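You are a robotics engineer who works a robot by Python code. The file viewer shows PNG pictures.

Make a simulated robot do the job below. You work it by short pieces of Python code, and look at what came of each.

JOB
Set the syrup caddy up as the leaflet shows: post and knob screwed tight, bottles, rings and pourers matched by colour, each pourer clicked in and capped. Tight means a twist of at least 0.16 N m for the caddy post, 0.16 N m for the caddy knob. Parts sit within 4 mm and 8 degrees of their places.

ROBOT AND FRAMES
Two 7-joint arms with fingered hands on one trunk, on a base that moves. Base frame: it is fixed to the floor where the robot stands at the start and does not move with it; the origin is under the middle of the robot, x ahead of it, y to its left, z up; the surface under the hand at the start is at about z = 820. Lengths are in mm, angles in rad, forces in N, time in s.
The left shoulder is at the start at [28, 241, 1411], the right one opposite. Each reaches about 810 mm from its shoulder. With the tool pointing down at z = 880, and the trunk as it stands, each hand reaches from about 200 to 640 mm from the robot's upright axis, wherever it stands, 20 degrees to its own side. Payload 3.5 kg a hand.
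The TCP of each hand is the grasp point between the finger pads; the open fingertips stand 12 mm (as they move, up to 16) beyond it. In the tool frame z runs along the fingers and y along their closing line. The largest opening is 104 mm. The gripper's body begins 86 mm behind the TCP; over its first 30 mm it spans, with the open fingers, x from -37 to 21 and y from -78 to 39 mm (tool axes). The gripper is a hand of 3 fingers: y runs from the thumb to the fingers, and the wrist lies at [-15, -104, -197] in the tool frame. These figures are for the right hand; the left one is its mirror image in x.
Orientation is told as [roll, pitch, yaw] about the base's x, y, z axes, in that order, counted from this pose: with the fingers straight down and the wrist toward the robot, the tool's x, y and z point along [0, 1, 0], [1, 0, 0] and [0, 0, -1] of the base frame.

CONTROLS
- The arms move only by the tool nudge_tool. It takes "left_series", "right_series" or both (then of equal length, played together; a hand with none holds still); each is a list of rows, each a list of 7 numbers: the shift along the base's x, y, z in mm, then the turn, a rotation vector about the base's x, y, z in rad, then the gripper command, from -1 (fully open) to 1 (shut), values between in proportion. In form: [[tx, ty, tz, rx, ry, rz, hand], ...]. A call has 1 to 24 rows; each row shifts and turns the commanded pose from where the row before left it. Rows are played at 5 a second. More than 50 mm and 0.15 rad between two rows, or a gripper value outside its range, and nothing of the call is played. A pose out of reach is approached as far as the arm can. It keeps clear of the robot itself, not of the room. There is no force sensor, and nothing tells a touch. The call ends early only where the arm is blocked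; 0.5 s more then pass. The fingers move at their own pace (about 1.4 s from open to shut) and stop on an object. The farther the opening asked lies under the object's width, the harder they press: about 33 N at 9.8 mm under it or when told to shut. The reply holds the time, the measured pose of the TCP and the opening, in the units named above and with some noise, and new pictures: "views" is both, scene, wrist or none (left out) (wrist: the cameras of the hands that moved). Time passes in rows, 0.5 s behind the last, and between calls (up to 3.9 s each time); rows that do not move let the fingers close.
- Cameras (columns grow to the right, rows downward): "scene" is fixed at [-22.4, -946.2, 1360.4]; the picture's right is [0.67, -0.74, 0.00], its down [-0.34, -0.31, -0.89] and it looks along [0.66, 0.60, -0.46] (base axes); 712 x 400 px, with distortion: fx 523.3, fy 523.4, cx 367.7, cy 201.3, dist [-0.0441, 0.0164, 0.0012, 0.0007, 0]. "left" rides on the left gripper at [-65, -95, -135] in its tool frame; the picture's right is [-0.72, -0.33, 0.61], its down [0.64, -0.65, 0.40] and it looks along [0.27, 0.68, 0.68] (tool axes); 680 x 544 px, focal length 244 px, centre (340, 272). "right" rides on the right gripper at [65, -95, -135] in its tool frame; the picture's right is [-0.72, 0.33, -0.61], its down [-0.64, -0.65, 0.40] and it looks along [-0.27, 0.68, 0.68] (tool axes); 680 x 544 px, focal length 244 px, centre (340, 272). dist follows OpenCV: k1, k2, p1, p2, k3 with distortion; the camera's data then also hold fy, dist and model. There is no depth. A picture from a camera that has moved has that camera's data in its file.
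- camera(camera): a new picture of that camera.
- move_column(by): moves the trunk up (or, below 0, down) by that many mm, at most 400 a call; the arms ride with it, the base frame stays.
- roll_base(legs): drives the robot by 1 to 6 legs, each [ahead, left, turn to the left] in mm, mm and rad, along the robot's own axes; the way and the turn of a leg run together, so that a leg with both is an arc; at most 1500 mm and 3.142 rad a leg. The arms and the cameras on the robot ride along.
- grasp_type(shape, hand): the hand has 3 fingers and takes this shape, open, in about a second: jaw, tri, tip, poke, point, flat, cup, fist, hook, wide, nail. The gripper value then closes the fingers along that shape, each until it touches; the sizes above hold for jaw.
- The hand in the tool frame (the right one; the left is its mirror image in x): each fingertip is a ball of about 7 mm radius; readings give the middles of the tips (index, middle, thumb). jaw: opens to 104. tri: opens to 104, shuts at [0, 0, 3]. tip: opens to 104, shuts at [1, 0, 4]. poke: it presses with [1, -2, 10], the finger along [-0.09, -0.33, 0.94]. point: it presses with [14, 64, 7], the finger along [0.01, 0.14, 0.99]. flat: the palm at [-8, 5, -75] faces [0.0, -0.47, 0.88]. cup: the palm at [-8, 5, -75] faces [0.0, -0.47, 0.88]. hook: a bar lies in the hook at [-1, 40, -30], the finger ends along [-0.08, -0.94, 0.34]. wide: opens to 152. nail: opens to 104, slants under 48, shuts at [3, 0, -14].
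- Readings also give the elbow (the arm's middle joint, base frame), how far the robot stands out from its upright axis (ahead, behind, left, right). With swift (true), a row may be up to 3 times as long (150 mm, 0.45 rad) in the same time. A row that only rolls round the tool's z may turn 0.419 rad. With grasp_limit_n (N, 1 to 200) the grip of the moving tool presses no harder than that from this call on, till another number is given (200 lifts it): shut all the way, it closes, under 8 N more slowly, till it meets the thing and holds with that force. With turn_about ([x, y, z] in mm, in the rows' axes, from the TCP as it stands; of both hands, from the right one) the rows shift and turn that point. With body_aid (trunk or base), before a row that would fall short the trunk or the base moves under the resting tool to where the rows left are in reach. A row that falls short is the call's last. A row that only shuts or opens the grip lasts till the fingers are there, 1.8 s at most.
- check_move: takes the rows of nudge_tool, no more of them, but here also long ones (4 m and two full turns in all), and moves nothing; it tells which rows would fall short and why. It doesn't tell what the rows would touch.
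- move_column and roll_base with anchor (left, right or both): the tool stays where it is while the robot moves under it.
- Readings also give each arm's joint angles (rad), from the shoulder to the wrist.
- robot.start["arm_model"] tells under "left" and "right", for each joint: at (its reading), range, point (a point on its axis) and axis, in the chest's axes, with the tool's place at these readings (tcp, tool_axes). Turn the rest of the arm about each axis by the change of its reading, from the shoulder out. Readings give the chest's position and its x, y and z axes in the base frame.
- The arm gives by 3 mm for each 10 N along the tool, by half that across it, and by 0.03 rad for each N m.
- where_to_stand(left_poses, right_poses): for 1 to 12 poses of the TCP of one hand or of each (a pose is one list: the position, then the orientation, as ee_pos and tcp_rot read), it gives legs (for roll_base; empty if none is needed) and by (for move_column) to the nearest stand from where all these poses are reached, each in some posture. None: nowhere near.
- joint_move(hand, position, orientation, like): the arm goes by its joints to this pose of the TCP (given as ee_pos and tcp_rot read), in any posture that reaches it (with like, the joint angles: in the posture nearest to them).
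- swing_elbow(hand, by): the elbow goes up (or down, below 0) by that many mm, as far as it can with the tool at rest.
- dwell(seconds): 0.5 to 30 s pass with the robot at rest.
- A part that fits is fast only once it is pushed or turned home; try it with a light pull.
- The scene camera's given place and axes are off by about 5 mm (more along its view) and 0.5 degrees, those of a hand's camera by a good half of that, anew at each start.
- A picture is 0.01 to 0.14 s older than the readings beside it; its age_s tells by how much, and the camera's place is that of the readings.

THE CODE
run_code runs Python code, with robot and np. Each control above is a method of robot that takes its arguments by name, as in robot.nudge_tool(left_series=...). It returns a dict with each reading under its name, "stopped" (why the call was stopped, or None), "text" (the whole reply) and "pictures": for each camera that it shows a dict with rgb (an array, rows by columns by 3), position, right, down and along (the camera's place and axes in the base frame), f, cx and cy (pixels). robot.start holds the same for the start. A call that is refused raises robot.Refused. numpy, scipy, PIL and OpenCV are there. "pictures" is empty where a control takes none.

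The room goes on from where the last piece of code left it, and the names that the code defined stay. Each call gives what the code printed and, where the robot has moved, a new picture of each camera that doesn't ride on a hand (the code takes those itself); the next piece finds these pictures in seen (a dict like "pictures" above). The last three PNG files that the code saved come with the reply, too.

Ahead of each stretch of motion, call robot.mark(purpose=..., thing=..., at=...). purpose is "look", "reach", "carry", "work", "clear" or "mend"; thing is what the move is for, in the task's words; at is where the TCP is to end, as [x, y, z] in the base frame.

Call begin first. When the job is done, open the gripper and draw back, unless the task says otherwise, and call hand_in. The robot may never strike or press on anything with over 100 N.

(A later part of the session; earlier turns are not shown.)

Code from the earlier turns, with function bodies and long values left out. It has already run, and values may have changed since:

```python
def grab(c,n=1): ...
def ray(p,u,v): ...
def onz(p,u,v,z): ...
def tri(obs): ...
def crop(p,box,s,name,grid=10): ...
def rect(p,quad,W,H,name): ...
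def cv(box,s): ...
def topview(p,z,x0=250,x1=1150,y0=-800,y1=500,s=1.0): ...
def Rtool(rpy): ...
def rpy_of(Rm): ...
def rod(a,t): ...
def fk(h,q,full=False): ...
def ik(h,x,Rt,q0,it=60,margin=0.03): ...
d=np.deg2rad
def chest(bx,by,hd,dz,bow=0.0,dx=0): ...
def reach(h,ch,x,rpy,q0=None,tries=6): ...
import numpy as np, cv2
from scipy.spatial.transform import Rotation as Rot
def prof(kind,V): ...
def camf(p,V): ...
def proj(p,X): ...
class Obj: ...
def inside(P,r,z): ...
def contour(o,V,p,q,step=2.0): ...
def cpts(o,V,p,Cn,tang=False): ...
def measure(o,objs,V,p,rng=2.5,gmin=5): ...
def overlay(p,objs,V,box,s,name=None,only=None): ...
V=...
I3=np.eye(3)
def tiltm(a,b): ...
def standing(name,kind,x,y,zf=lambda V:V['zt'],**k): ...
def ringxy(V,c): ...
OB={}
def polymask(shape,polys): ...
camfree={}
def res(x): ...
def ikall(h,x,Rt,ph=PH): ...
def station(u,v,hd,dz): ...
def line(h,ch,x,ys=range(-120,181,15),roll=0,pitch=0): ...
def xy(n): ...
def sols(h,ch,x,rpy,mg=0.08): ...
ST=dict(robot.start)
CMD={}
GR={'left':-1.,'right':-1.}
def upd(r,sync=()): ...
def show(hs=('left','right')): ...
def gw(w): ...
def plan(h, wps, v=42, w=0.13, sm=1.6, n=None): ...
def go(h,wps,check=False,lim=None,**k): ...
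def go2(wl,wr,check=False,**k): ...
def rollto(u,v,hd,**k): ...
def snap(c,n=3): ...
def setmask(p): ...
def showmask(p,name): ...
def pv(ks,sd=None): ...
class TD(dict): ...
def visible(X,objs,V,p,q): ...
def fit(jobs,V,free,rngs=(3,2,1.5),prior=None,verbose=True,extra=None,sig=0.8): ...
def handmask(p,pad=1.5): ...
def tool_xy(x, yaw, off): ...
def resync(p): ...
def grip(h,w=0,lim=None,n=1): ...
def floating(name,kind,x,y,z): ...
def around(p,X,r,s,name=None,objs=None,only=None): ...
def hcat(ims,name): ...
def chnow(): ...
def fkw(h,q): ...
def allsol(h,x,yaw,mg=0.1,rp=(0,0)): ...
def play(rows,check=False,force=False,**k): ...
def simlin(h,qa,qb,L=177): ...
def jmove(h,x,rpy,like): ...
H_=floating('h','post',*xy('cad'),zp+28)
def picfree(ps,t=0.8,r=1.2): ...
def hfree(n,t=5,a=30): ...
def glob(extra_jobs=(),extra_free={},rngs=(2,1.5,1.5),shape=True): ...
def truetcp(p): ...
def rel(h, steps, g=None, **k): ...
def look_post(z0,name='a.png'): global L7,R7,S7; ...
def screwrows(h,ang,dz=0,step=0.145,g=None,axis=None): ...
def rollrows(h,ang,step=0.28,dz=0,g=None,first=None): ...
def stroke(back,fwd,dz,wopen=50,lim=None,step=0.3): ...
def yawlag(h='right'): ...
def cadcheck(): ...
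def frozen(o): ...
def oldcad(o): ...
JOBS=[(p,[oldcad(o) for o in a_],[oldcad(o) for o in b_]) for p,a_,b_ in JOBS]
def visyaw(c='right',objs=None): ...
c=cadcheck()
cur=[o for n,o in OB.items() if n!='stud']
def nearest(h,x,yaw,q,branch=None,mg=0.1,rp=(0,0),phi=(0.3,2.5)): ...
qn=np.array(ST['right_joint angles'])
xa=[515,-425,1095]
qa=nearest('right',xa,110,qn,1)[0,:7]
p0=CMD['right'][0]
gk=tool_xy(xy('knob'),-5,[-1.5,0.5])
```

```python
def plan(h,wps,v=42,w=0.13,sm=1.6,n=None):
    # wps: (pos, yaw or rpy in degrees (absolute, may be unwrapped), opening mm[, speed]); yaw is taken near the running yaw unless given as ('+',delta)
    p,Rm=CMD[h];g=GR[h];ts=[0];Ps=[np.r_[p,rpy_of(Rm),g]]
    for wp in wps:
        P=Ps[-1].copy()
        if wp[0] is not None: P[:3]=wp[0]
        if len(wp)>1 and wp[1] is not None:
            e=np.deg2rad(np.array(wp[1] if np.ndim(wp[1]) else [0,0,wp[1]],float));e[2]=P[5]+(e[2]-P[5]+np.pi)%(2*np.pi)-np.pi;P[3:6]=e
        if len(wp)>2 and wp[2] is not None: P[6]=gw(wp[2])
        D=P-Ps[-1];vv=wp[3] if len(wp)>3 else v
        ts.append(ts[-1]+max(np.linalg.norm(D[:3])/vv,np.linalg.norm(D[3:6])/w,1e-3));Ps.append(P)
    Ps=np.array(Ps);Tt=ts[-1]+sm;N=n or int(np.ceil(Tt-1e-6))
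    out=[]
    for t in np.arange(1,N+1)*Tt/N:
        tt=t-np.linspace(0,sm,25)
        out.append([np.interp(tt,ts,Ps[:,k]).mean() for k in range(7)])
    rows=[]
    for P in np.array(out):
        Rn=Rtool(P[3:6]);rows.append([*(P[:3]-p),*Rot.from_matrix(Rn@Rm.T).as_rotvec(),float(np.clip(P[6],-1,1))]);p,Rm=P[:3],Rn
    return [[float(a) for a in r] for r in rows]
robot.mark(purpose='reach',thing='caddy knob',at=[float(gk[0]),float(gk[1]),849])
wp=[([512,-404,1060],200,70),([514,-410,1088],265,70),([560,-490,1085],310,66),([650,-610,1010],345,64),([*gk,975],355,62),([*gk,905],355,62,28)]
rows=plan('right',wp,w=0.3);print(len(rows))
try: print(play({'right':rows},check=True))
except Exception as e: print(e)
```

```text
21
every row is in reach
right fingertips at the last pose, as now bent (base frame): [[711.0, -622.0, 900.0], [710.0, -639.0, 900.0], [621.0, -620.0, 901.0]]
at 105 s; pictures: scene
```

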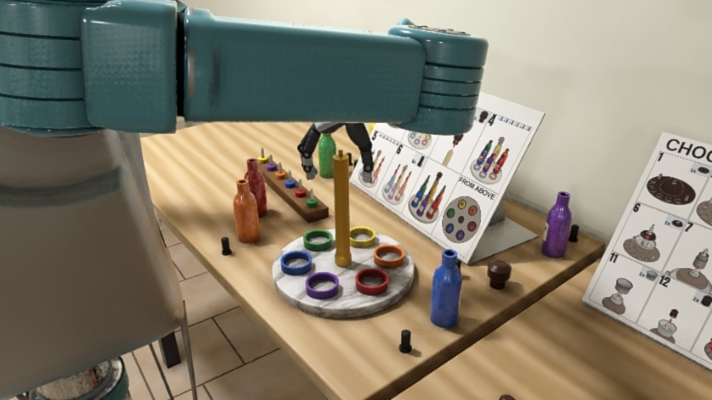

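```python
try: play({'right':rows})
except robot.Refused as e:
    print('refused',e);go('right',wp,w=0.14)
show(['right'])
R8=setmask(snap('right'));L8=setmask(snap('left'));S8=snap('scene')
JOBS+=[(R8,cur,cur),(L8,cur,cur),(S8,cur,cur)]
sd=glob(extra_free={'post.seat':1.},rngs=(3,2,1.5))
pv(['cad.x','cad.y','cad.a','zt','plate.H','post.seat','post.H','post.hs','knob.x','knob.y','knob.r0','knob.h0','knob.r1','knob.h1','knob.R','knob.h2','knob.r3','knob.H','c6.x','c6.y']+list(camfree),sd)
print(truetcp(R8)[0]-CMD['right'][0])
overlay(R8,cur,V,(0,0,680,544),2,'a.png');around(R8,xy('knob')+[850],45,8,'b.png')
```

```text
refused row 2 steps farther than a row can; nothing moved
right [ 666.3 -622.6  903.1] [ 0.    0.06 -5.21] w 62.0 q [ 1.55  0.53 -2.13  1.21 -2.14  0.55 -2.  ] elb [ 345. -718. 1250.] err [-0.6   1.38 -1.9 ]
n 17563 med|r| 0.247
cad.x 514.3(0.4), cad.y -403.1(0.4), cad.a 79.9(0.1), zt 821.2(1.5), plate.H 20.6(0.1), post.seat 3.6(0.3), post.H 199.5(0.4), post.hs 10.8(0.3), knob.x 667.2(0.6), knob.y -625.6(0.5), knob.r0 12.8(0.2), knob.h0 13.0(1.5), knob.r1 17.5(0.2), knob.h1 17.5(0.5), knob.R 19.7(0.1), knob.h2 38.0(0.2), knob.r3 10.8(0.2), knob.H 45.3(0.3), c6.x 901.3(1.0), c6.y -661.7(0.8), scene.t0 1.0(0.9), scene.r0 -0.8(0.5), scene.t1 -0.6(1.4), scene.r1 1.5(1.2), scene.t2 -11.4(1.2), scene.r2 -2.0(0.7), left.t0 2.4(1.1), left.r0 -1.8(1.1), left.t1 -2.7(0.8), left.r1 -8.2(0.9), left.t2 1.8(1.1), left.r2 -1.1(1.1), right.t0 -0.3(1.0), right.r0 -2.0(1.0), right.t1 0.4(0.7), right.r1 4.3(0.8), right.t2 0.4(1.1), right.r2 1.9(1.0)
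[-2.14  1.24 -1.77]
at 113 s; pictures: scene, a.png, b.png
```

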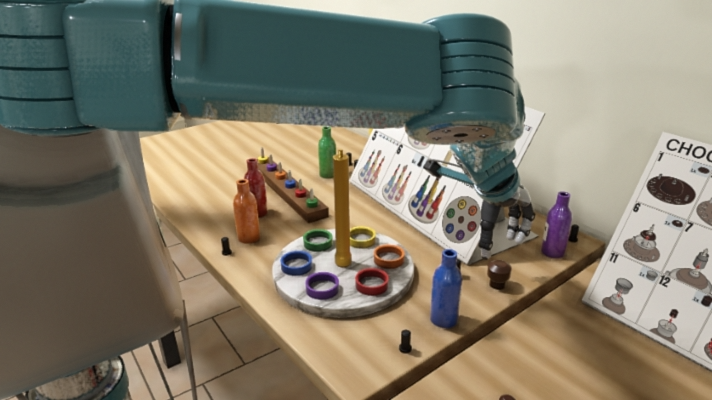

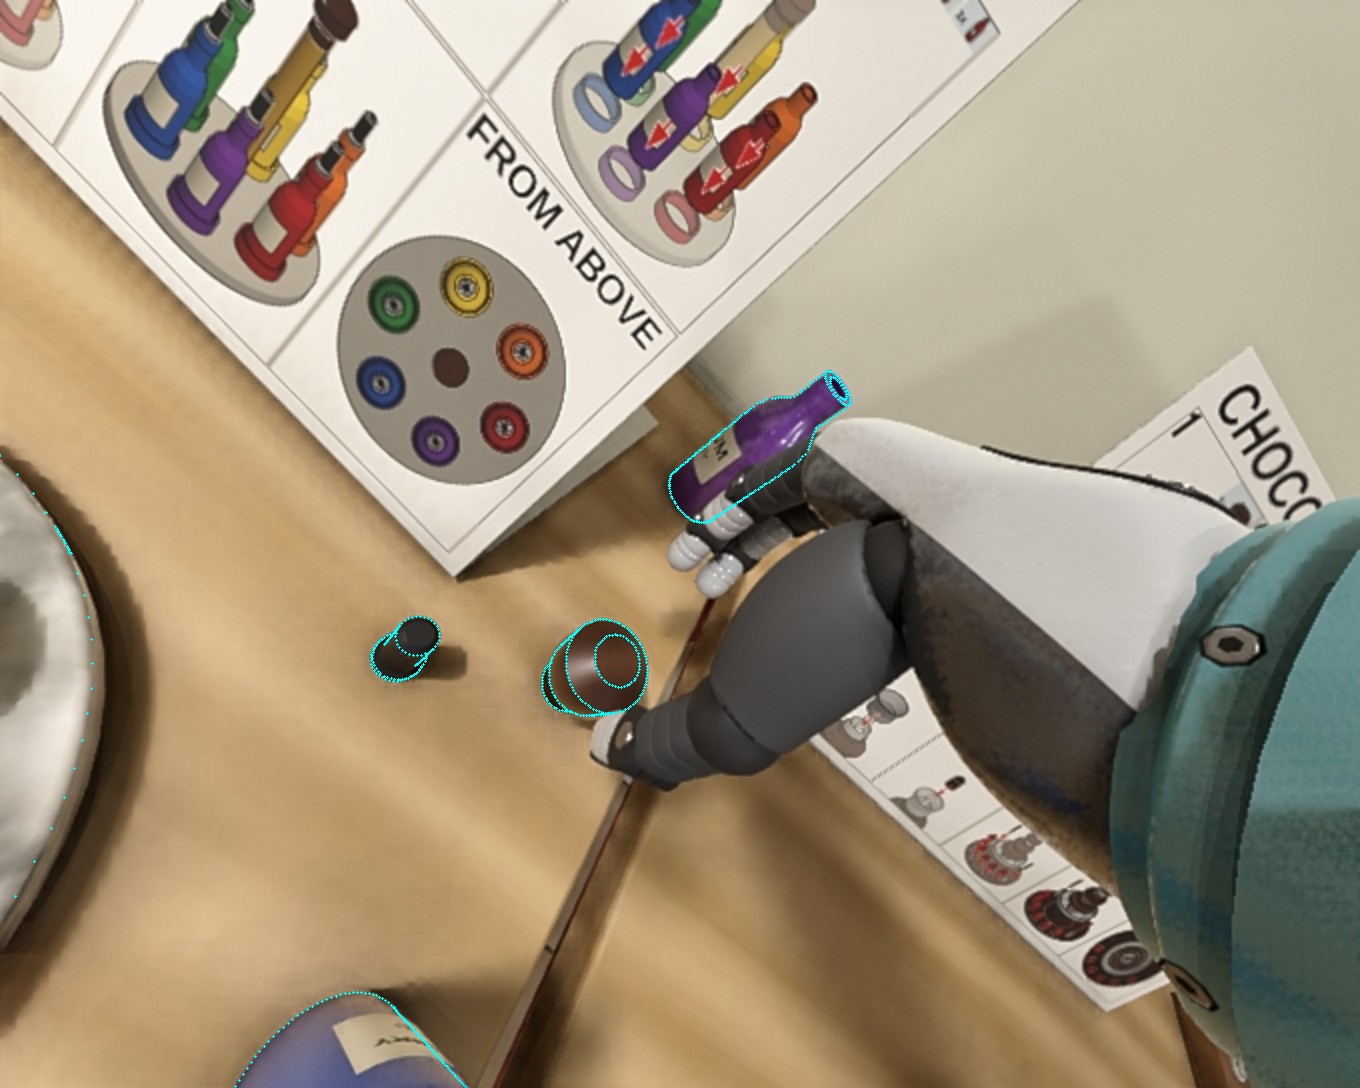

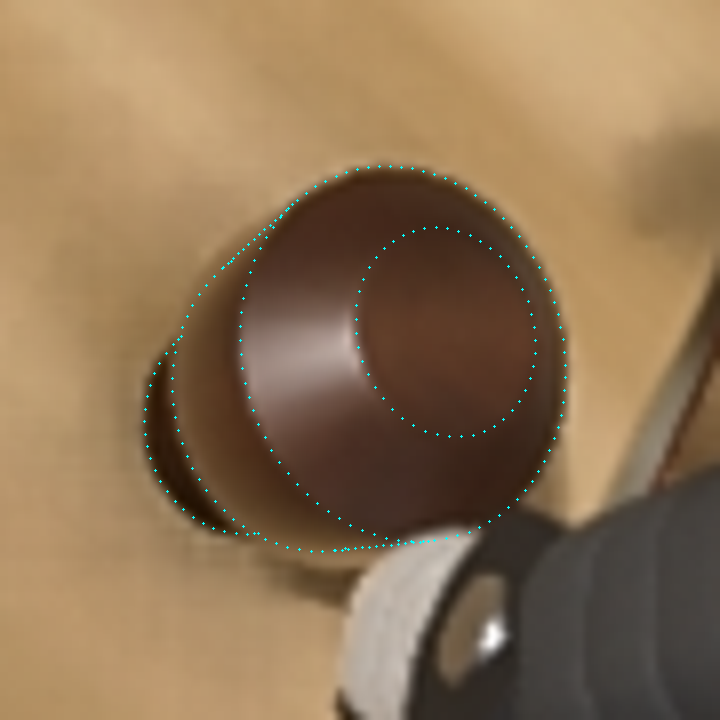

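```python
def sync(p):
    c=p['cam'];CMD[c]=(truetcp(p)[0].copy(),CMD[c][1])
sync(R8);zt=V['zt'];zp=zt+V['plate.H']
gk=tool_xy(xy('knob'),-5,[-1.5,0.3])
go('right',[([*gk,880],-5,60,20),([*gk,zt+28],-5,56,18)])
grip('right',0,18);show(['right']);print(ST['right_fingertips'])
R9=setmask(snap('right'))
K_=floating('k','knob',*xy('knob'),zt)
cur=[o for n,o in OB.items() if n not in('stud','knob')]+[K_]
def locate(ps,free,objs=None,rngs=(3,2,1.5),extra=None,fixed=()):
    pf=picfree([p for p in ps if p['cam']!='scene'])
    return fit([(p,objs or cur,cur) for p in ps],V,{**pf,**free},rngs=rngs,prior={k:0. for k in pf},extra=extra,verbose=False)
locate([R9,snap('scene')],hfree('k',2,15));pv(['k.x','k.y','k.z','k.a','k.b'])
def intool(p,n):
    x,Rt=truetcp(p);return Rt.T@(np.array([V[n+'.x'],V[n+'.y'],V[n+'.z']])-x)
print(intool(R9,'k'))
around(R9,xy('knob')+[850],55,7,'b.png')
```

```text
right [ 668.6 -625.7  850.5] [-0.17  0.06 -5.1 ] w 33.7 q [ 1.42  0.45 -2.12  1.02 -2.15  0.45 -2.01] elb [ 347. -697. 1214.] err [ 1.58 -1.67  1.34]
[[6.3, 22.3, 4.2], [-10.8, 22.7, 4.0], [-0.3, -25.1, 3.6]]
k.x 667.7, k.y -626.0, k.z 821.2, k.a -0.4, k.b 4.8
[-2.   -0.05 28.54]
at 116 s; pictures: scene, b.png
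```

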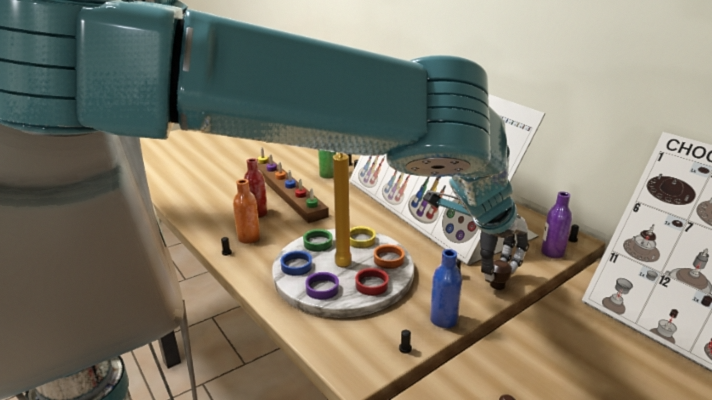

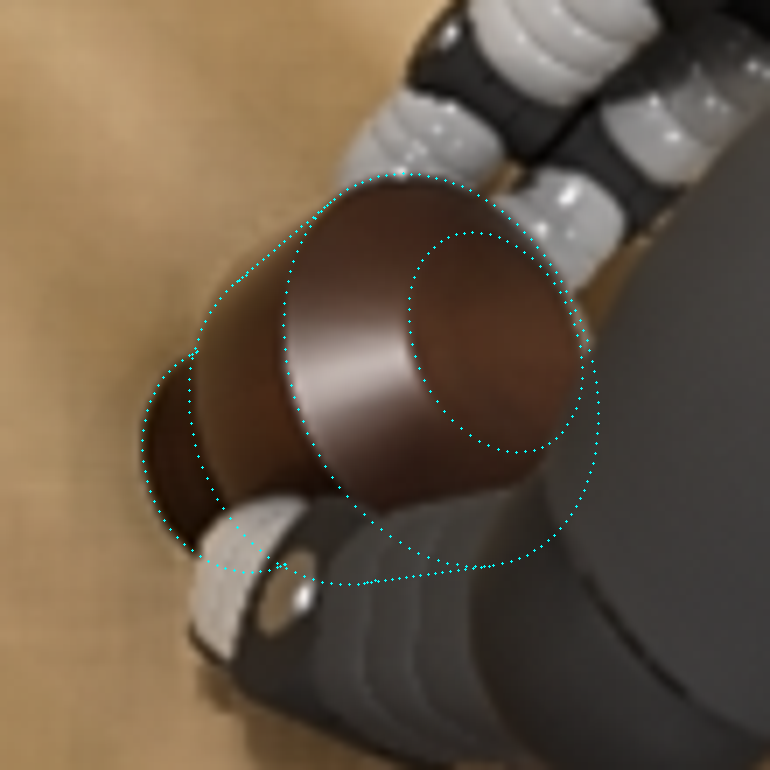

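```python
ztop=zp+V['post.seat']+V['post.H'];print(ztop)
for a in range(60,421,30):
    o=[]
    for z in (1020,1078):
        A=allsol('right',xy('cad')+[z],a,0.0);A=A[(A[:,1]<1.57)&(A[:,12]==1)&(A[:,8]>0.8)];o.append(A[:,7].max().round(2) if len(A) else None)
    print(a,o)
yw=38;g4=tool_xy(xy('cad'),yw,[-2,0])
robot.mark(purpose='carry',thing='caddy knob',at=[float(g4[0]),float(g4[1]),float(ztop+29)])
wp=[([*gk,900],-5,0,30),([gk[0]-15,gk[1]+10,1020],5,0),([g4[0]+35,g4[1]-50,1108],28,0),([*g4,1110],yw,0,30),([*g4,ztop+28.5+17],yw,0,10)]
go('right',wp);show(['right'])
R10=setmask(snap('right'));L10=setmask(snap('left'));S10=snap('scene')
V.update({'k.x':V['cad.x'],'k.y':V['cad.y'],'k.z':ztop+17,'k.a':0.,'k.b':0.})
hcat([around(p,xy('cad')+[ztop+15],50,6) for p in (R10,S10,L10)],'a.png')
```

```text
1044.9071230938594
60 [np.float64(0.03), np.float64(0.11)]
90 [np.float64(0.71), np.float64(0.69)]
120 [np.float64(0.75), np.float64(0.75)]
150 [np.float64(0.49), np.float64(0.46)]
180 [np.float64(0.28), np.float64(0.24)]
210 [np.float64(0.19), np.float64(0.17)]
240 [np.float64(0.2), np.float64(0.18)]
270 [np.float64(0.27), np.float64(0.26)]
300 [np.float64(0.37), np.float64(0.39)]
330 [np.float64(0.52), np.float64(0.54)]
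360 [np.float64(0.46), np.float64(0.43)]
390 [np.float64(0.48), np.float64(0.45)]
420 [np.float64(0.03), np.float64(0.11)]
right [ 514.5 -403.7 1090.4] [ 0.06  0.   37.82] w 32.7 q [ 2.    0.55 -2.    2.03 -1.9   0.74 -2.26] elb [ 328. -721. 1378.] err [ 1.39 -2.18 -0.01]
at 119 s; pictures: scene, a.png
```

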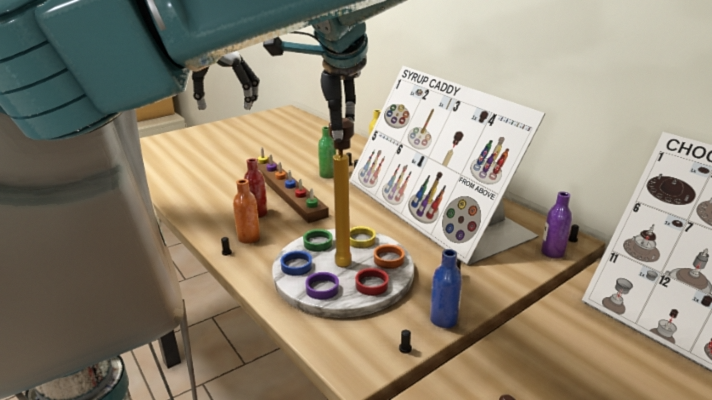

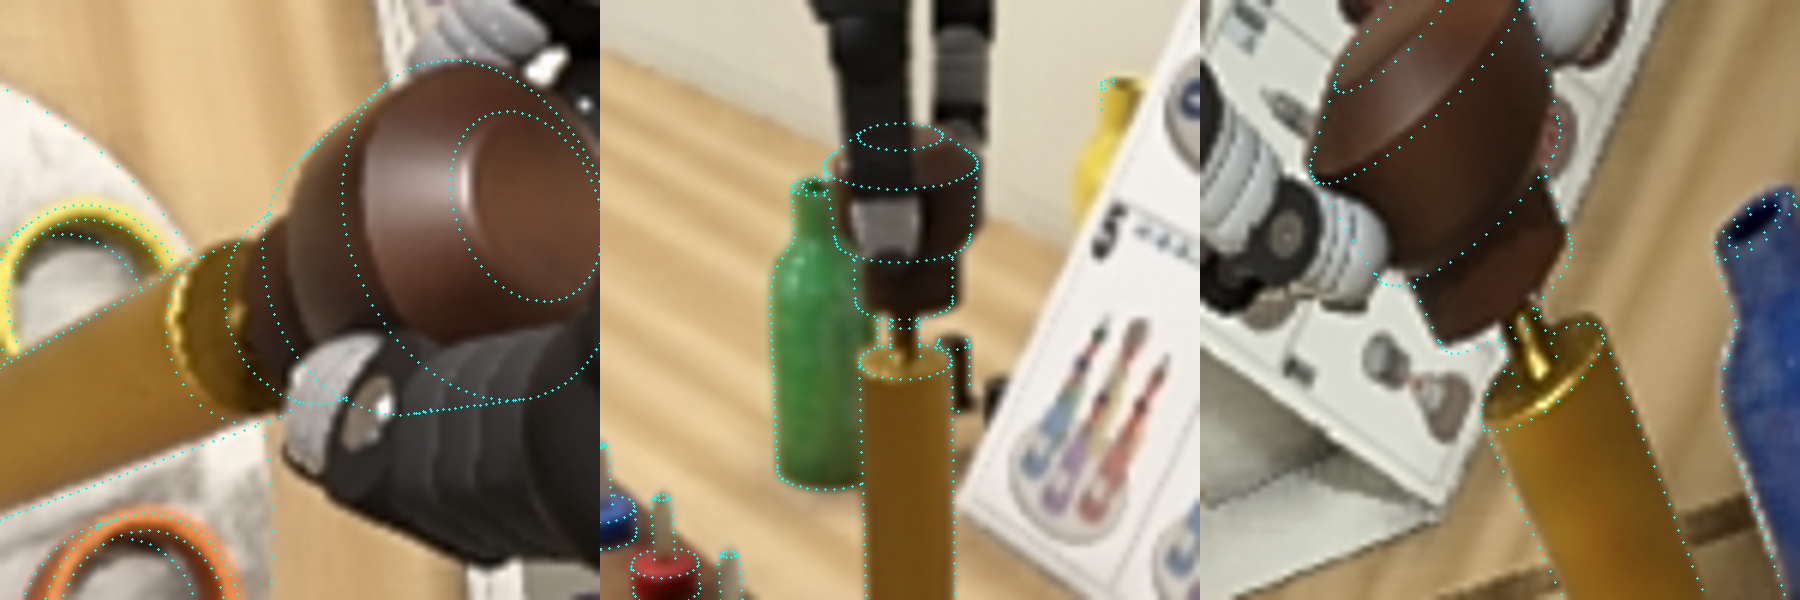

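```python
def setheld(p,n,off):
    x,Rt=truetcp(p);X=x+Rt@np.array(off);zz=-Rt[:,2]
    V.update({n+'.x':X[0],n+'.y':X[1],n+'.z':X[2],n+'.a':-zz[1]*1000,n+'.b':zz[0]*1000})
stat=[o for o in cur if o.name!='k']
locate([R10,L10],{},objs=stat)
setheld(R10,'k',[-2,0,28.5]);pv(['k.x','k.y','k.z','k.a','k.b'])
V.update({'pt.x':V['cad.x'],'pt.y':V['cad.y'],'pt.z':zp+V['post.seat'],'pt.a':0.,'pt.b':0.})
PT=Obj('pt','post',lambda V,p:(np.array([V['pt.x'],V['pt.y'],V['pt.z']]),tiltm(V['pt.a'],V['pt.b'])))
cur=[o for n,o in OB.items() if n not in('stud','knob','post')]+[PT,K_]
def look_knob(ps,name='a.png',rngs=(3,2,1.5,1.5)):
    sd=locate(ps,{**hfree('k',2,20),**hfree('pt',0.5,3)},rngs=rngs)
    top=np.array([V['pt.x'],V['pt.y'],V['pt.z']])+tiltm(V['pt.a'],V['pt.b'])[:,2]*V['post.H']
    dk=np.array([V['k.x'],V['k.y'],V['k.z']])-top
    print('knob-top',dk,'tilt %.0f %.0f'%(V['k.a'],V['k.b']),'top',top,'in tool',intool(ps[0],'k'),'tcp',truetcp(ps[0])[0]-CMD['right'][0])
    hcat([around(p,top+[0,0,15],50,6,only=[K_,PT]) for p in ps],name);return dk
dk=look_knob([R10,S10,L10])
```

```text
k.x 515.8, k.y -404.3, k.z 1062.4, k.a 0.7, k.b 0.7
knob-top [ 1.57 -1.35 17.35] tilt -2 2 top [ 514.34 -403.05 1044.71] in tool [-2.17  0.07 28.8 ] tcp [ 1.43 -1.23  0.46]
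at 119 s; pictures: a.png
```

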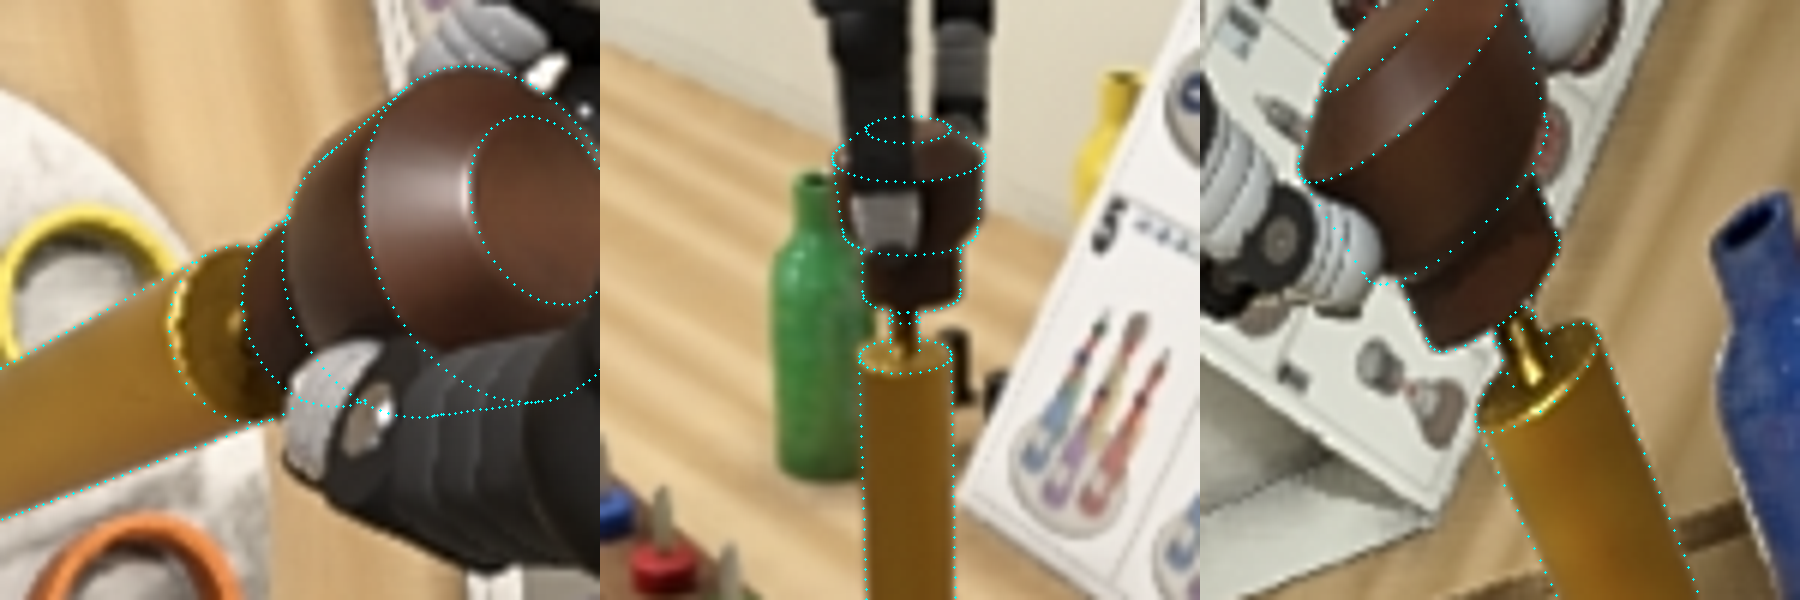

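```python
rel('right',[(-dk[0],-dk[1],-2.5),(0,0,-2.5),(0,0,-2),(0,0,-2),(0,0,-2),(0,0,-1.5)]);show(['right'])
def relook_knob(off=None,**k):
    global R10,L10,S10,KOFF
    R10=setmask(snap('right'));L10=setmask(snap('left'));S10=snap('scene')
    locate([R10,L10],{},objs=[o for o in cur if o.name!='k'])
    if off is not None: setheld(R10,'k',off)
    return look_knob([R10,S10,L10],**k)
dk=relook_knob([-2.1,0,28.7])
```

```text
right [ 513.1 -401.7 1080.5] [ 0.06 -0.11 37.82] w 32.7 q [ 1.97  0.54 -2.01  2.04 -1.96  0.73 -2.23] elb [ 332. -720. 1369.] err [ 1.56 -1.53  2.59]
knob-top [-0.36  0.3   4.97] tilt 4 4 top [ 514.48 -403.14 1045.35] in tool [-1.96  0.08 28.82] tcp [ 1.31 -1.2   1.23]
at 121 s; pictures: scene, a.png
```

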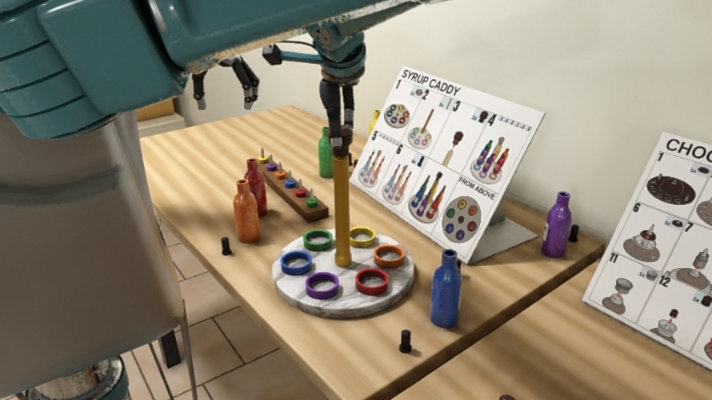

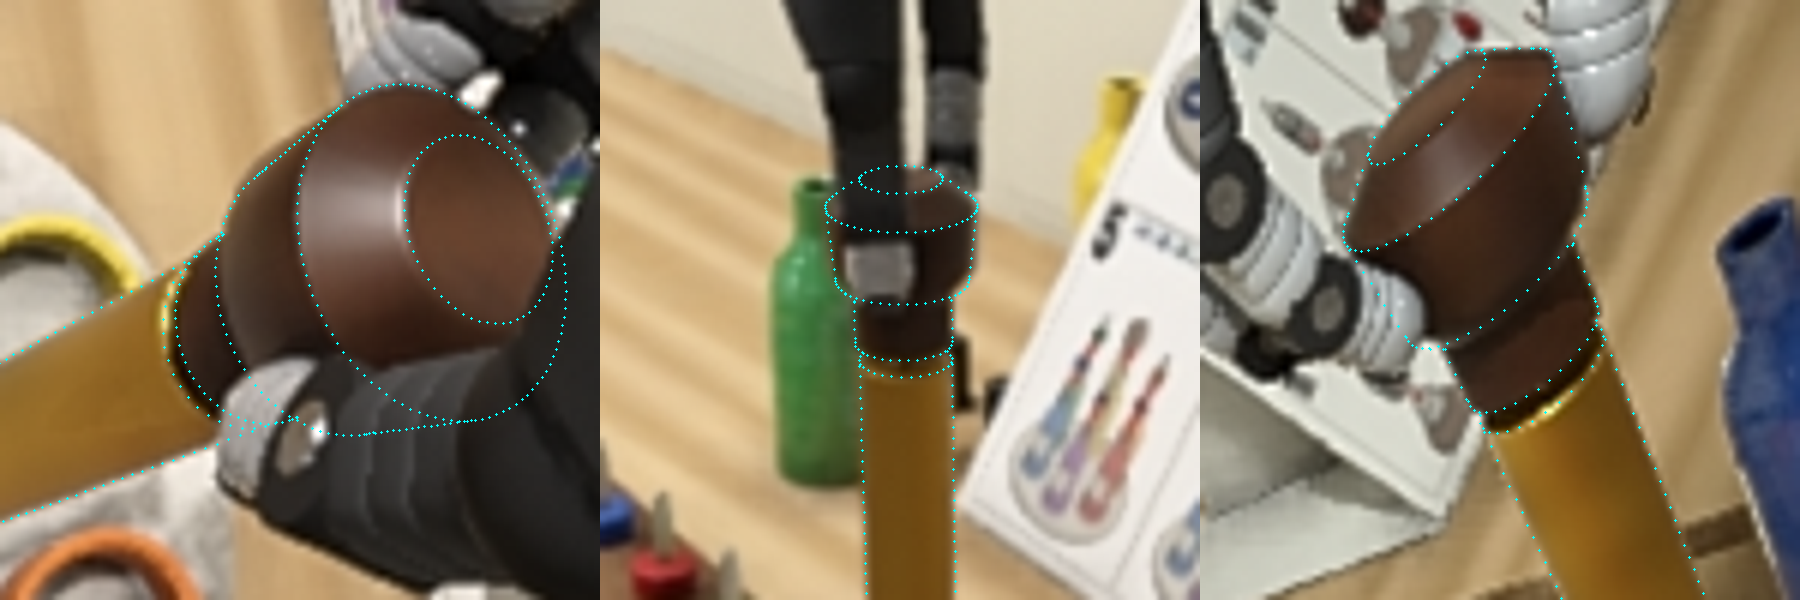

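```python
robot.mark(purpose='work',thing='caddy knob',at=[514,-403,1074])
TOP=np.array([514.4,-403.1]);AXIS=TOP-[1.3,-1.2]
rows=screwrows('right',d(-322),-1.6,step=0.26)
for r_ in rows: r_[0]-=0.8/len(rows)
try: play({'right':rows})
except robot.Refused as e:
    print(e);rows=screwrows('right',d(-322),-1.6)
    for r_ in rows: r_[0]-=0.8/len(rows)
    play({'right':rows})
AXIS=AXIS-[0.8,0];KT=322
show(['right']);print(ST['right_fingertips'],yawlag(),cadcheck())
dk=relook_knob([-2.1,0,28.7])
```

```text
right [ 511.1 -402.6 1078. ] [ 0.29 -0.69 75.97] w 31.6 q [ 1.98  0.52 -2.07  1.78 -0.98  0.6   2.58] elb [ 338. -714. 1365.] err [ 1.1  -1.1   1.69]
[[6.7, 21.2, 4.5], [-10.6, 21.9, 3.8], [-0.9, -25.9, 3.2]] -0.420225174956626 [-0.02 -0.08  0.02]
knob-top [-0.25  0.2   3.61] tilt 4 5 top [ 514.52 -402.99 1045.49] in tool [-3.37 -0.46 28.67] tcp [ 1.17 -0.35  1.48]
at 125 s; pictures: scene, a.png
```

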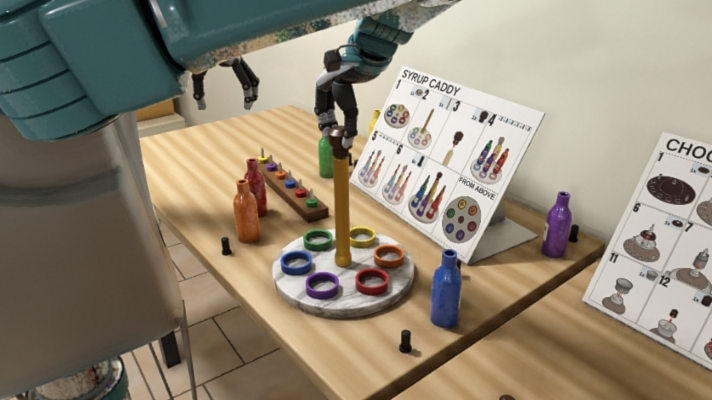

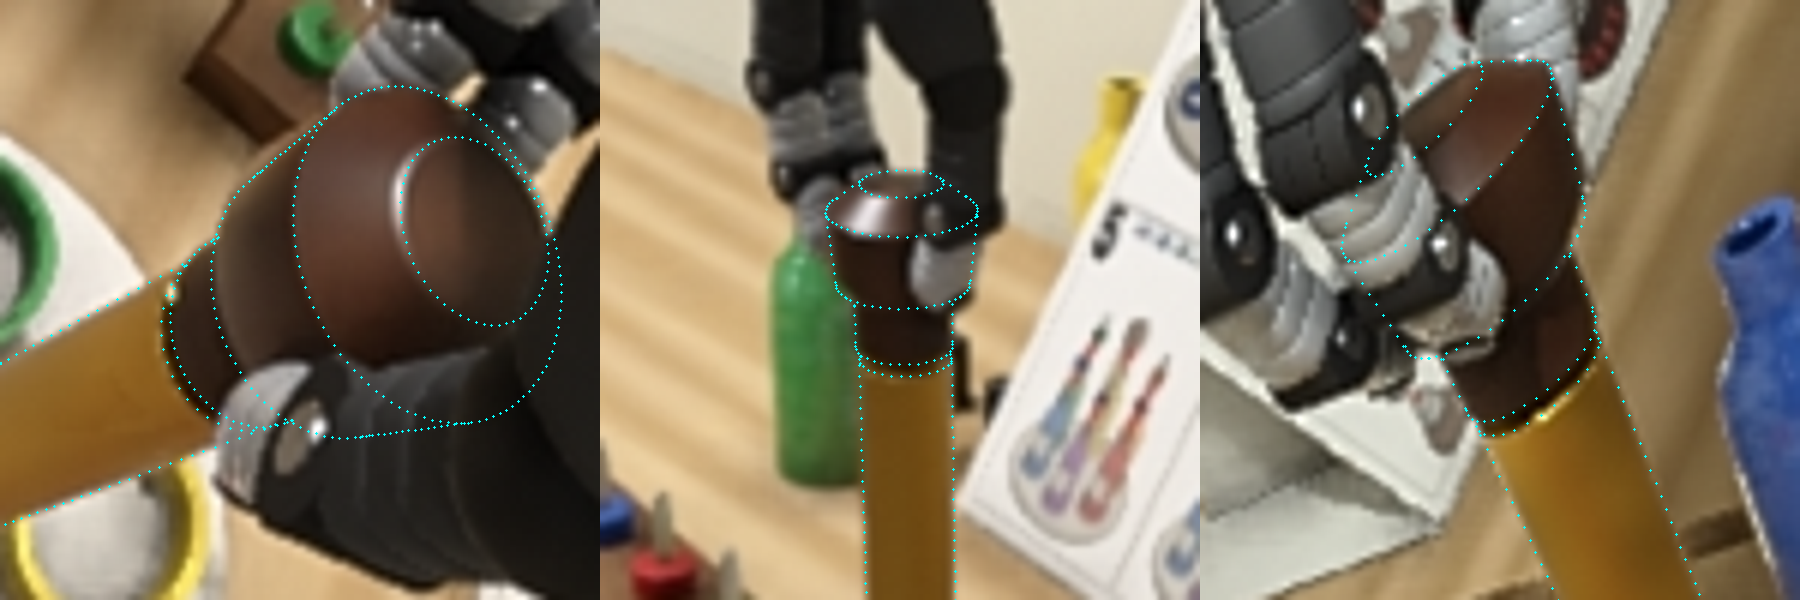

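```python
AXIS=TOP-[1.7,-0.9]
def wind(back,fwd,dz,wopen=62,lim=None,ecc=-1.5):
    grip('right',wopen)
    yw=rpy_of(CMD['right'][1])[2]+d(back)
    rows=rollrows('right',d(back),0.36,0,gw(wopen));dv=tool_xy(AXIS,np.rad2deg(yw),[ecc,0])-CMD['right'][0][:2]
    for r_ in rows: r_[0]+=float(dv[0])/len(rows);r_[1]+=float(dv[1])/len(rows)
    play({'right':rows})
    grip('right',0,lim)
    if fwd: play({'right':screwrows('right',-d(fwd),dz,step=0.28)})
for i in range(3):
    wind(322,322,-1.1);KT+=322
    c=cadcheck();print(KT,ST['right_fingertips'],round(yawlag(),1),c)
    dk=relook_knob([-2.1,0,28.7+0.0*i])
    if np.abs(c).max()>0.7 or dk[2]<0.9: break
```

```text
644 [[6.4, 22.5, 4.0], [-11.2, 21.8, 3.4], [0.6, -25.2, 3.3]] -0.4 [-0.02 -0.1  -0.  ]
knob-top [-0.42 -0.12  2.14] tilt -3 11 top [ 514.39 -403.09 1045.6 ] in tool [-0.73 -0.1  27.97] tcp [ 2.07 -1.26  0.5 ]
966 [[5.9, 22.1, 3.3], [-11.3, 21.8, 4.2], [0.0, -24.9, 3.8]] -1.5 [-0.02 -0.08 -0.  ]
knob-top [-0.33  0.11  1.01] tilt -0 6 top [ 514.31 -403.12 1045.59] in tool [-1.14  0.36 26.29] tcp [ 1.54 -1.31 -1.22]
1288 [[5.8, 22.6, 4.1], [-11.5, 21.5, 4.5], [0.5, -24.1, 2.5]] -4.4 [-0.03 -0.11  0.01]
knob-top [-0.03  0.17  0.19] tilt -0 7 top [ 514.21 -403.47 1045.46] in tool [-1.22  0.33 25.31] tcp [ 1.86 -1.7  -2.04]
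at 161 s; pictures: scene, a.png
```

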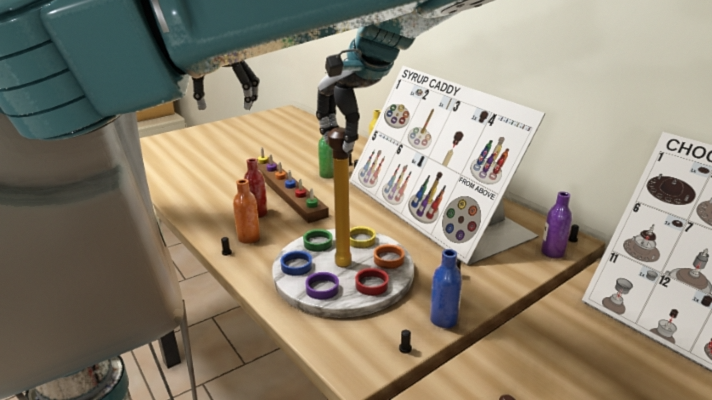

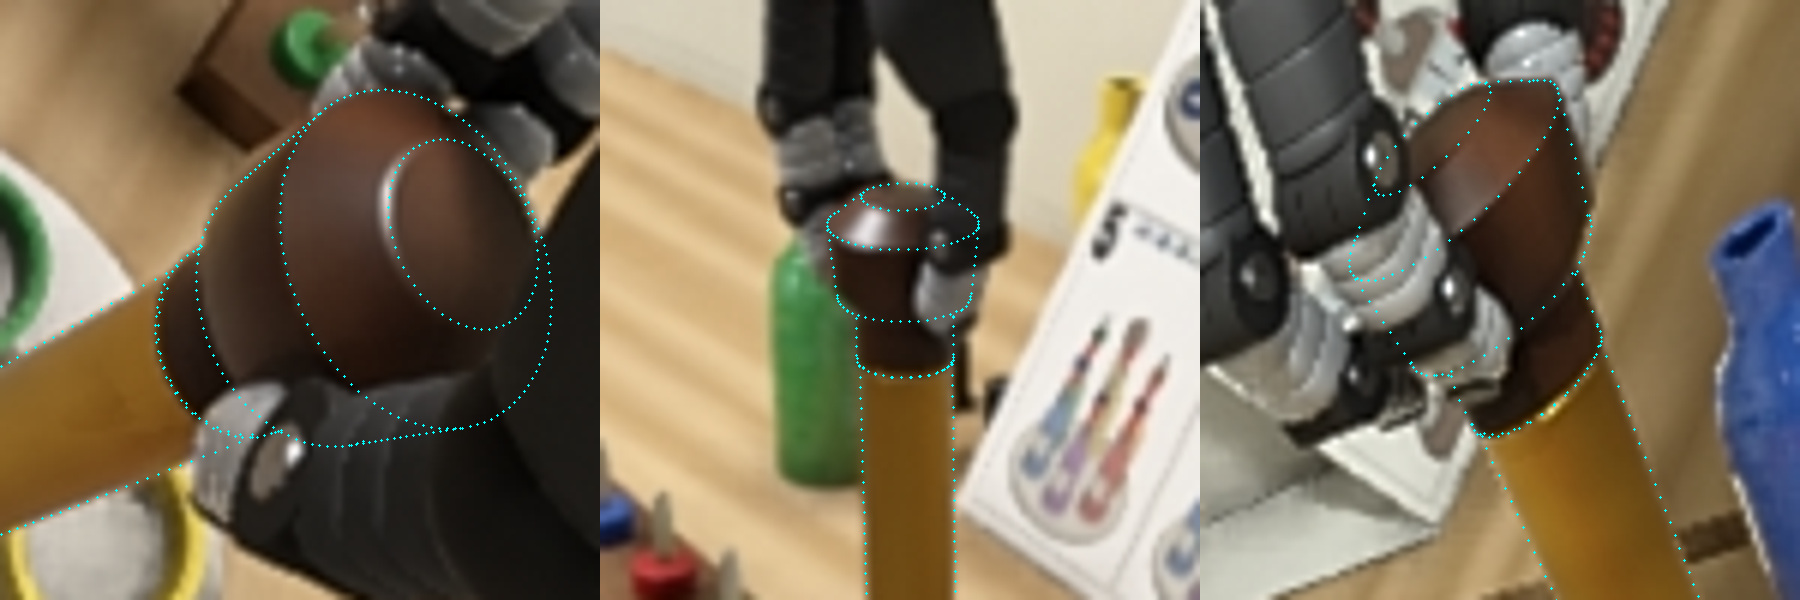

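```python
grip('right',62)
rows=rollrows('right',d(215),0.36,2.5,gw(62));dv=tool_xy(AXIS,76+215,[-1.8,0])-CMD['right'][0][:2]
for r_ in rows: r_[0]+=float(dv[0])/len(rows);r_[1]+=float(dv[1])/len(rows)
play({'right':rows});grip('right',0,24)
stat=[o for o in cur if o.name not in('k','pt')]
def twiststate():
    p,a,b=visyaw('right',stat);ft=np.array(ST['right_fingertips']);x,Rt=truetcp(p)
    print(KT,'dx',a.round(1),'rot',b.round(1),'lag %.1f'%yawlag(),'tips',ft[:,:2].round(1).tolist(),'axis in tool',(Rt.T@(np.r_[TOP,x[2]]-x))[:2].round(1),'cad',cadcheck().round(2));return p,a,b,ft
p,a0,b0,ft=twiststate()
for ang in (95,20,20,20):
    play({'right':screwrows('right',-d(ang),-ang/300,step=0.25)});KT+=ang
    p,a,b,ft=twiststate()
    if ft[2,0]<-2.5 or b[2]-b0[2]>5: break
```

```text
1288 dx [ 0.7 -1.  -3.2] rot [-2.3  1.1 -3.6] lag -2.7 tips [[6.6, 23.6], [-10.9, 22.4], [0.2, -25.3]] axis in tool [-0.8  0.3] cad [-0.01 -0.04  0.01]
1383 dx [ 1.4 -0.7 -3.2] rot [-0.7  4.2 -2.3] lag -2.7 tips [[4.8, 22.1], [-12.2, 22.2], [-0.5, -24.6]] axis in tool [-1.5 -0.2] cad [-0.02 -0.05  0.02]
1403 dx [ 1.3 -1.  -3.1] rot [-2.9  2.8 -3.4] lag -6.8 tips [[4.8, 22.1], [-12.2, 22.2], [-0.5, -24.6]] axis in tool [-2.  -0.4] cad [-0.06 -0.08  0.01]
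1423 dx [ 1.5 -1.5 -3.1] rot [ 1.3 -1.3 -0.3] lag -0.7 tips [[5.9, 21.9], [-12.9, 22.0], [-1.3, -25.5]] axis in tool [-2.5  0.1] cad [-0.05 -0.05  0.02]
1443 dx [ 1.5 -2.5 -3.1] rot [4.2 1.3 9.5] lag 9.3 tips [[5.9, 21.9], [-11.7, 23.2], [-4.0, -24.2]] axis in tool [-3.1  0.9] cad [-0.02 -0.02 -0.01]
at 173 s; pictures: scene
```

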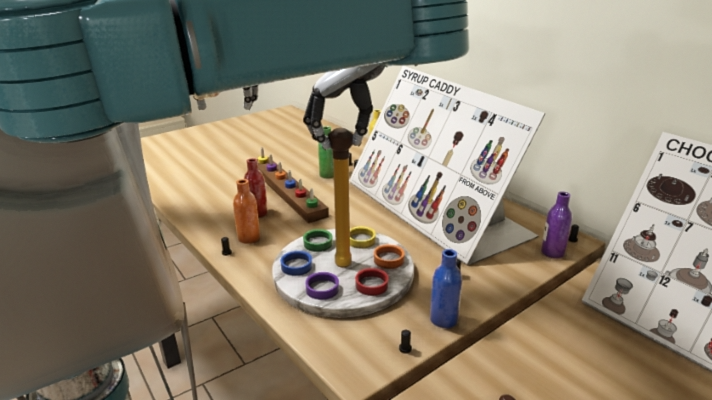

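```python
robot.mark(purpose='clear',thing='caddy knob',at=[514,-450,1125])
grip('right',66);p,a,b,ft=twiststate()
dk=relook_knob(None);show(['right'])
qn=np.array(ST['right_joint angles'])
xa=[515,-500,1128]
for ya in (100,80):
  qa=nearest('right',xa,ya,qn,1)[0];print(ya,qa[:9])
  for xb,yb in [([530,-605,1030],20),([530,-605,1030],40)]:
    A=nearest('right',xb,yb,qa[:7],0)
    for ph in (1.7,2.1,2.35):
      a=A[np.abs(A[:,8]-ph).argmin()];o=simlin('right',qa[:7],a[:7],0);print('  ',xb,yb,a[:9],'mid',o[10,[0,1,2,6]].round(),'max x',o[:,0].max().round())
```

```text
1443 dx [ 1.4 -2.4 -2.2] rot [ 3.6 -1.2  1.5] lag 2.4 tips [[5.6, 39.7], [-10.3, 40.1], [-0.3, -41.2]] axis in tool [-3.1  0.9] cad [ 0.   -0.04  0.02]
knob-top [-0.16 -0.01  0.37] tilt -8 -3 top [ 514.49 -403.24 1045.01] in tool [-2.71  0.52 27.7 ] tcp [ 1.33 -2.13 -1.91]
right [ 512.7 -406.4 1073.4] [ -0.11   0.   136.13] w 64.6 q [ 1.7   0.27 -1.73  1.22 -0.82  1.49  1.49] elb [ 381. -648. 1300.] err [ 1.25 -2.91 -1.59]
100 [ 1.87  0.68 -1.79  1.53 -0.8   1.22  1.95  0.78  1.75]
   [530, -605, 1030] 20 [ 1.64  1.08 -1.76  2.    1.14 -0.82  0.59  0.52  1.68] mid [ 621. -455. 1210.   48.] max x 641.0
   [530, -605, 1030] 20 [ 2.17  0.9  -2.46  2.    1.15 -0.49  0.84  0.1   2.09] mid [ 580. -441. 1174.   36.] max x 605.0
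   [530, -605, 1030] 20 [ 2.17  0.9  -2.46  2.    1.15 -0.49  0.84  0.1   2.09] mid [ 580. -441. 1174.   36.] max x 605.0
   [530, -605, 1030] 40 [ 1.63  1.08 -1.75  1.86  1.56 -0.74 -0.08  0.65  1.68] mid [ 645. -475. 1224.   52.] max x 664.0
   [530, -605, 1030] 40 [ 2.14  0.91 -2.45  1.86  1.87 -0.4  -0.17  0.11  2.09] mid [ 614. -454. 1204.   46.] max x 640.0
   [530, -605, 1030] 40 [ 2.14  0.91 -2.45  1.86  1.87 -0.4  -0.17  0.11  2.09] mid [ 614. -454. 1204.   46.] max x 640.0
80 [ 1.91  0.79 -1.81  1.72 -0.95  1.    2.35  0.65  1.75]
   [530, -605, 1030] 20 [ 1.64  1.08 -1.76  2.    1.14 -0.82  0.59  0.52  1.68] mid [ 609. -463. 1209.   46.] max x 631.0
   [530, -605, 1030] 20 [ 2.17  0.9  -2.46  2.    1.15 -0.49  0.84  0.1   2.09] mid [ 569. -448. 1170.   34.] max x 594.0
   [530, -605, 1030] 20 [ 2.17  0.9  -2.46  2.    1.15 -0.49  0.84  0.1   2.09] mid [ 569. -448. 1170.   34.] max x 594.0
   [530, -605, 1030] 40 [ 1.63  1.08 -1.75  1.86  1.56 -0.74 -0.08  0.65  1.68] mid [ 631. -482. 1217.   48.] max x 651.0
   [530, -605, 1030] 40 [ 2.14  0.91 -2.45  1.86  1.87 -0.4  -0.17  0.11  2.09] mid [ 598. -462. 1190.   41.] max x 623.0
   [530, -605, 1030] 40 [ 2.14  0.91 -2.45  1.86  1.87 -0.4  -0.17  0.11  2.09] mid [ 598. -462. 1190.   41.] max x 623.0
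at 175 s; pictures: scene, a.png
```

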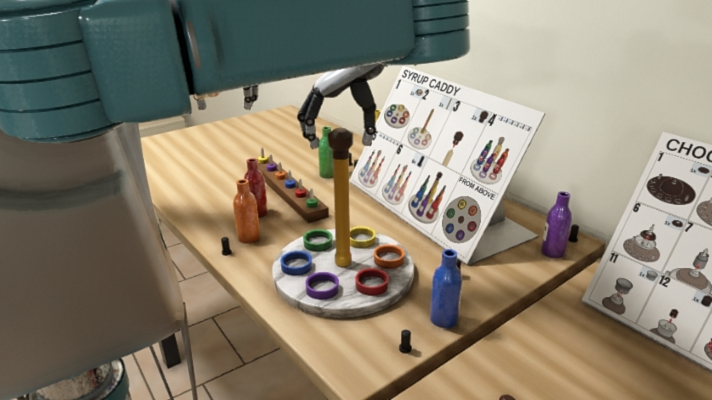

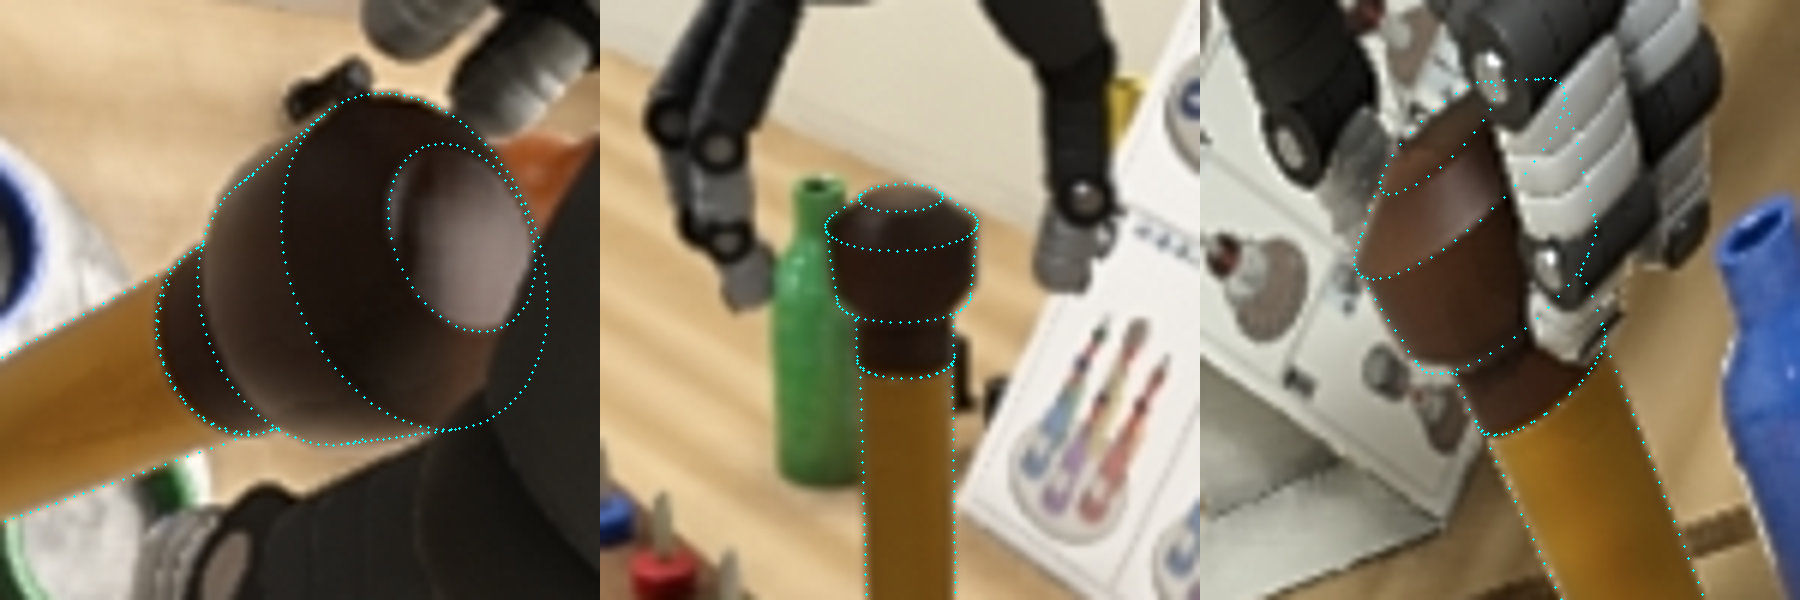

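```python
sync(R10)
OB['knob']=Obj('knob','knob',lambda V,p:(np.array([V['cad.x'],V['cad.y'],V['zt']+V['plate.H']+V['post.seat']+V['post.H']+0.2]),I3))
cur=[o for n,o in OB.items() if n!='stud']
gb=tool_xy(xy('b_blue'),15,[-1.8,0.3]);p0=CMD['right'][0]
robot.mark(purpose='reach',thing='blue bottle',at=[float(gb[0]),float(gb[1]),936])
w1=[([p0[0],p0[1],1115],130,62,30),([515,-500,1128],85,50)]
for tail in ([([*gb,1050],45,46),([*gb,985],15,46)],[([*gb,1100],70,46),([*gb,1000],45,46),([*gb,985],15,46)]):
    print(go('right',w1+tail,check=True).split('\n')[0])
go('right',w1);show(['right'])
qn=np.array(ST['right_joint angles'])
A=nearest('right',[*gb,1030],20,qn,0);a=A[np.abs(A[:,8]-1.9).argmin()];o=simlin('right',qn,a[:7],0);print(a[:9]);print(o[::3,[0,1,2,6]].round())
```

```text
every row is in reach
every row is in reach
right [ 515.2 -499.7 1128.3] [ 0.17  0.17 84.91] w 49.9 q [ 1.9   0.77 -1.8   1.68 -0.9   1.05  2.25] elb [ 296. -772. 1339.] err [0.2 0.3 0.3]
[ 1.96  1.03 -2.17  2.    1.16 -0.65  0.69  0.4   1.88]
[[ 514. -501. 1129.    0.]
 [ 521. -454. 1155.   18.]
 [ 546. -436. 1183.   32.]
 [ 582. -448. 1194.   40.]
 [ 611. -485. 1176.   39.]
 [ 614. -536. 1130.   29.]
 [ 577. -584. 1068.   13.]]
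at 178 s; pictures: scene
```

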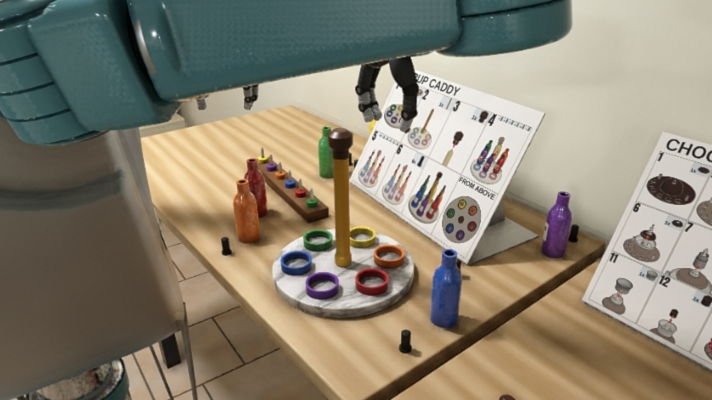

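```python
go('right',[([*gb,1050],45,46),([*gb,975],15,46)]);show(['right'])
def shots(h,other=True):
    ps=[setmask(snap(h)),snap('scene',2)]
    if other: ps.append(setmask(snap('left' if h=='right' else 'right')))
    return ps
def aim(h,n,name='a.png',other=False,z=None,r=45):
    ps=shots(h,other);locate(ps,{n+'.x':1.,n+'.y':1.});sync(ps[0])
    print(n,np.array(xy(n)),'tcp',CMD[h][0],'vs reading',CMD[h][0]-ST[h+'_ee_pos'])
    hcat([around(p,xy(n)+[z or 930],r if i==0 else 30,6 if i==0 else 9) for i,p in enumerate(ps)],name);return ps
ps=aim('right','b_blue',r=70)
```

```text
right [ 528.7 -608.5  975.6] [ 0.06  0.   14.95] w 46.0 q [ 0.38  0.33 -0.07  1.97 -2.62  1.58  3.01] elb [ 196. -662. 1026.] err [-0.64 -0.84  0.6 ]
b_blue [ 530.02 -609.24] tcp [ 528.16 -607.81  975.72] vs reading [-0.54  0.69  0.12]
at 182 s; pictures: scene, a.png
```

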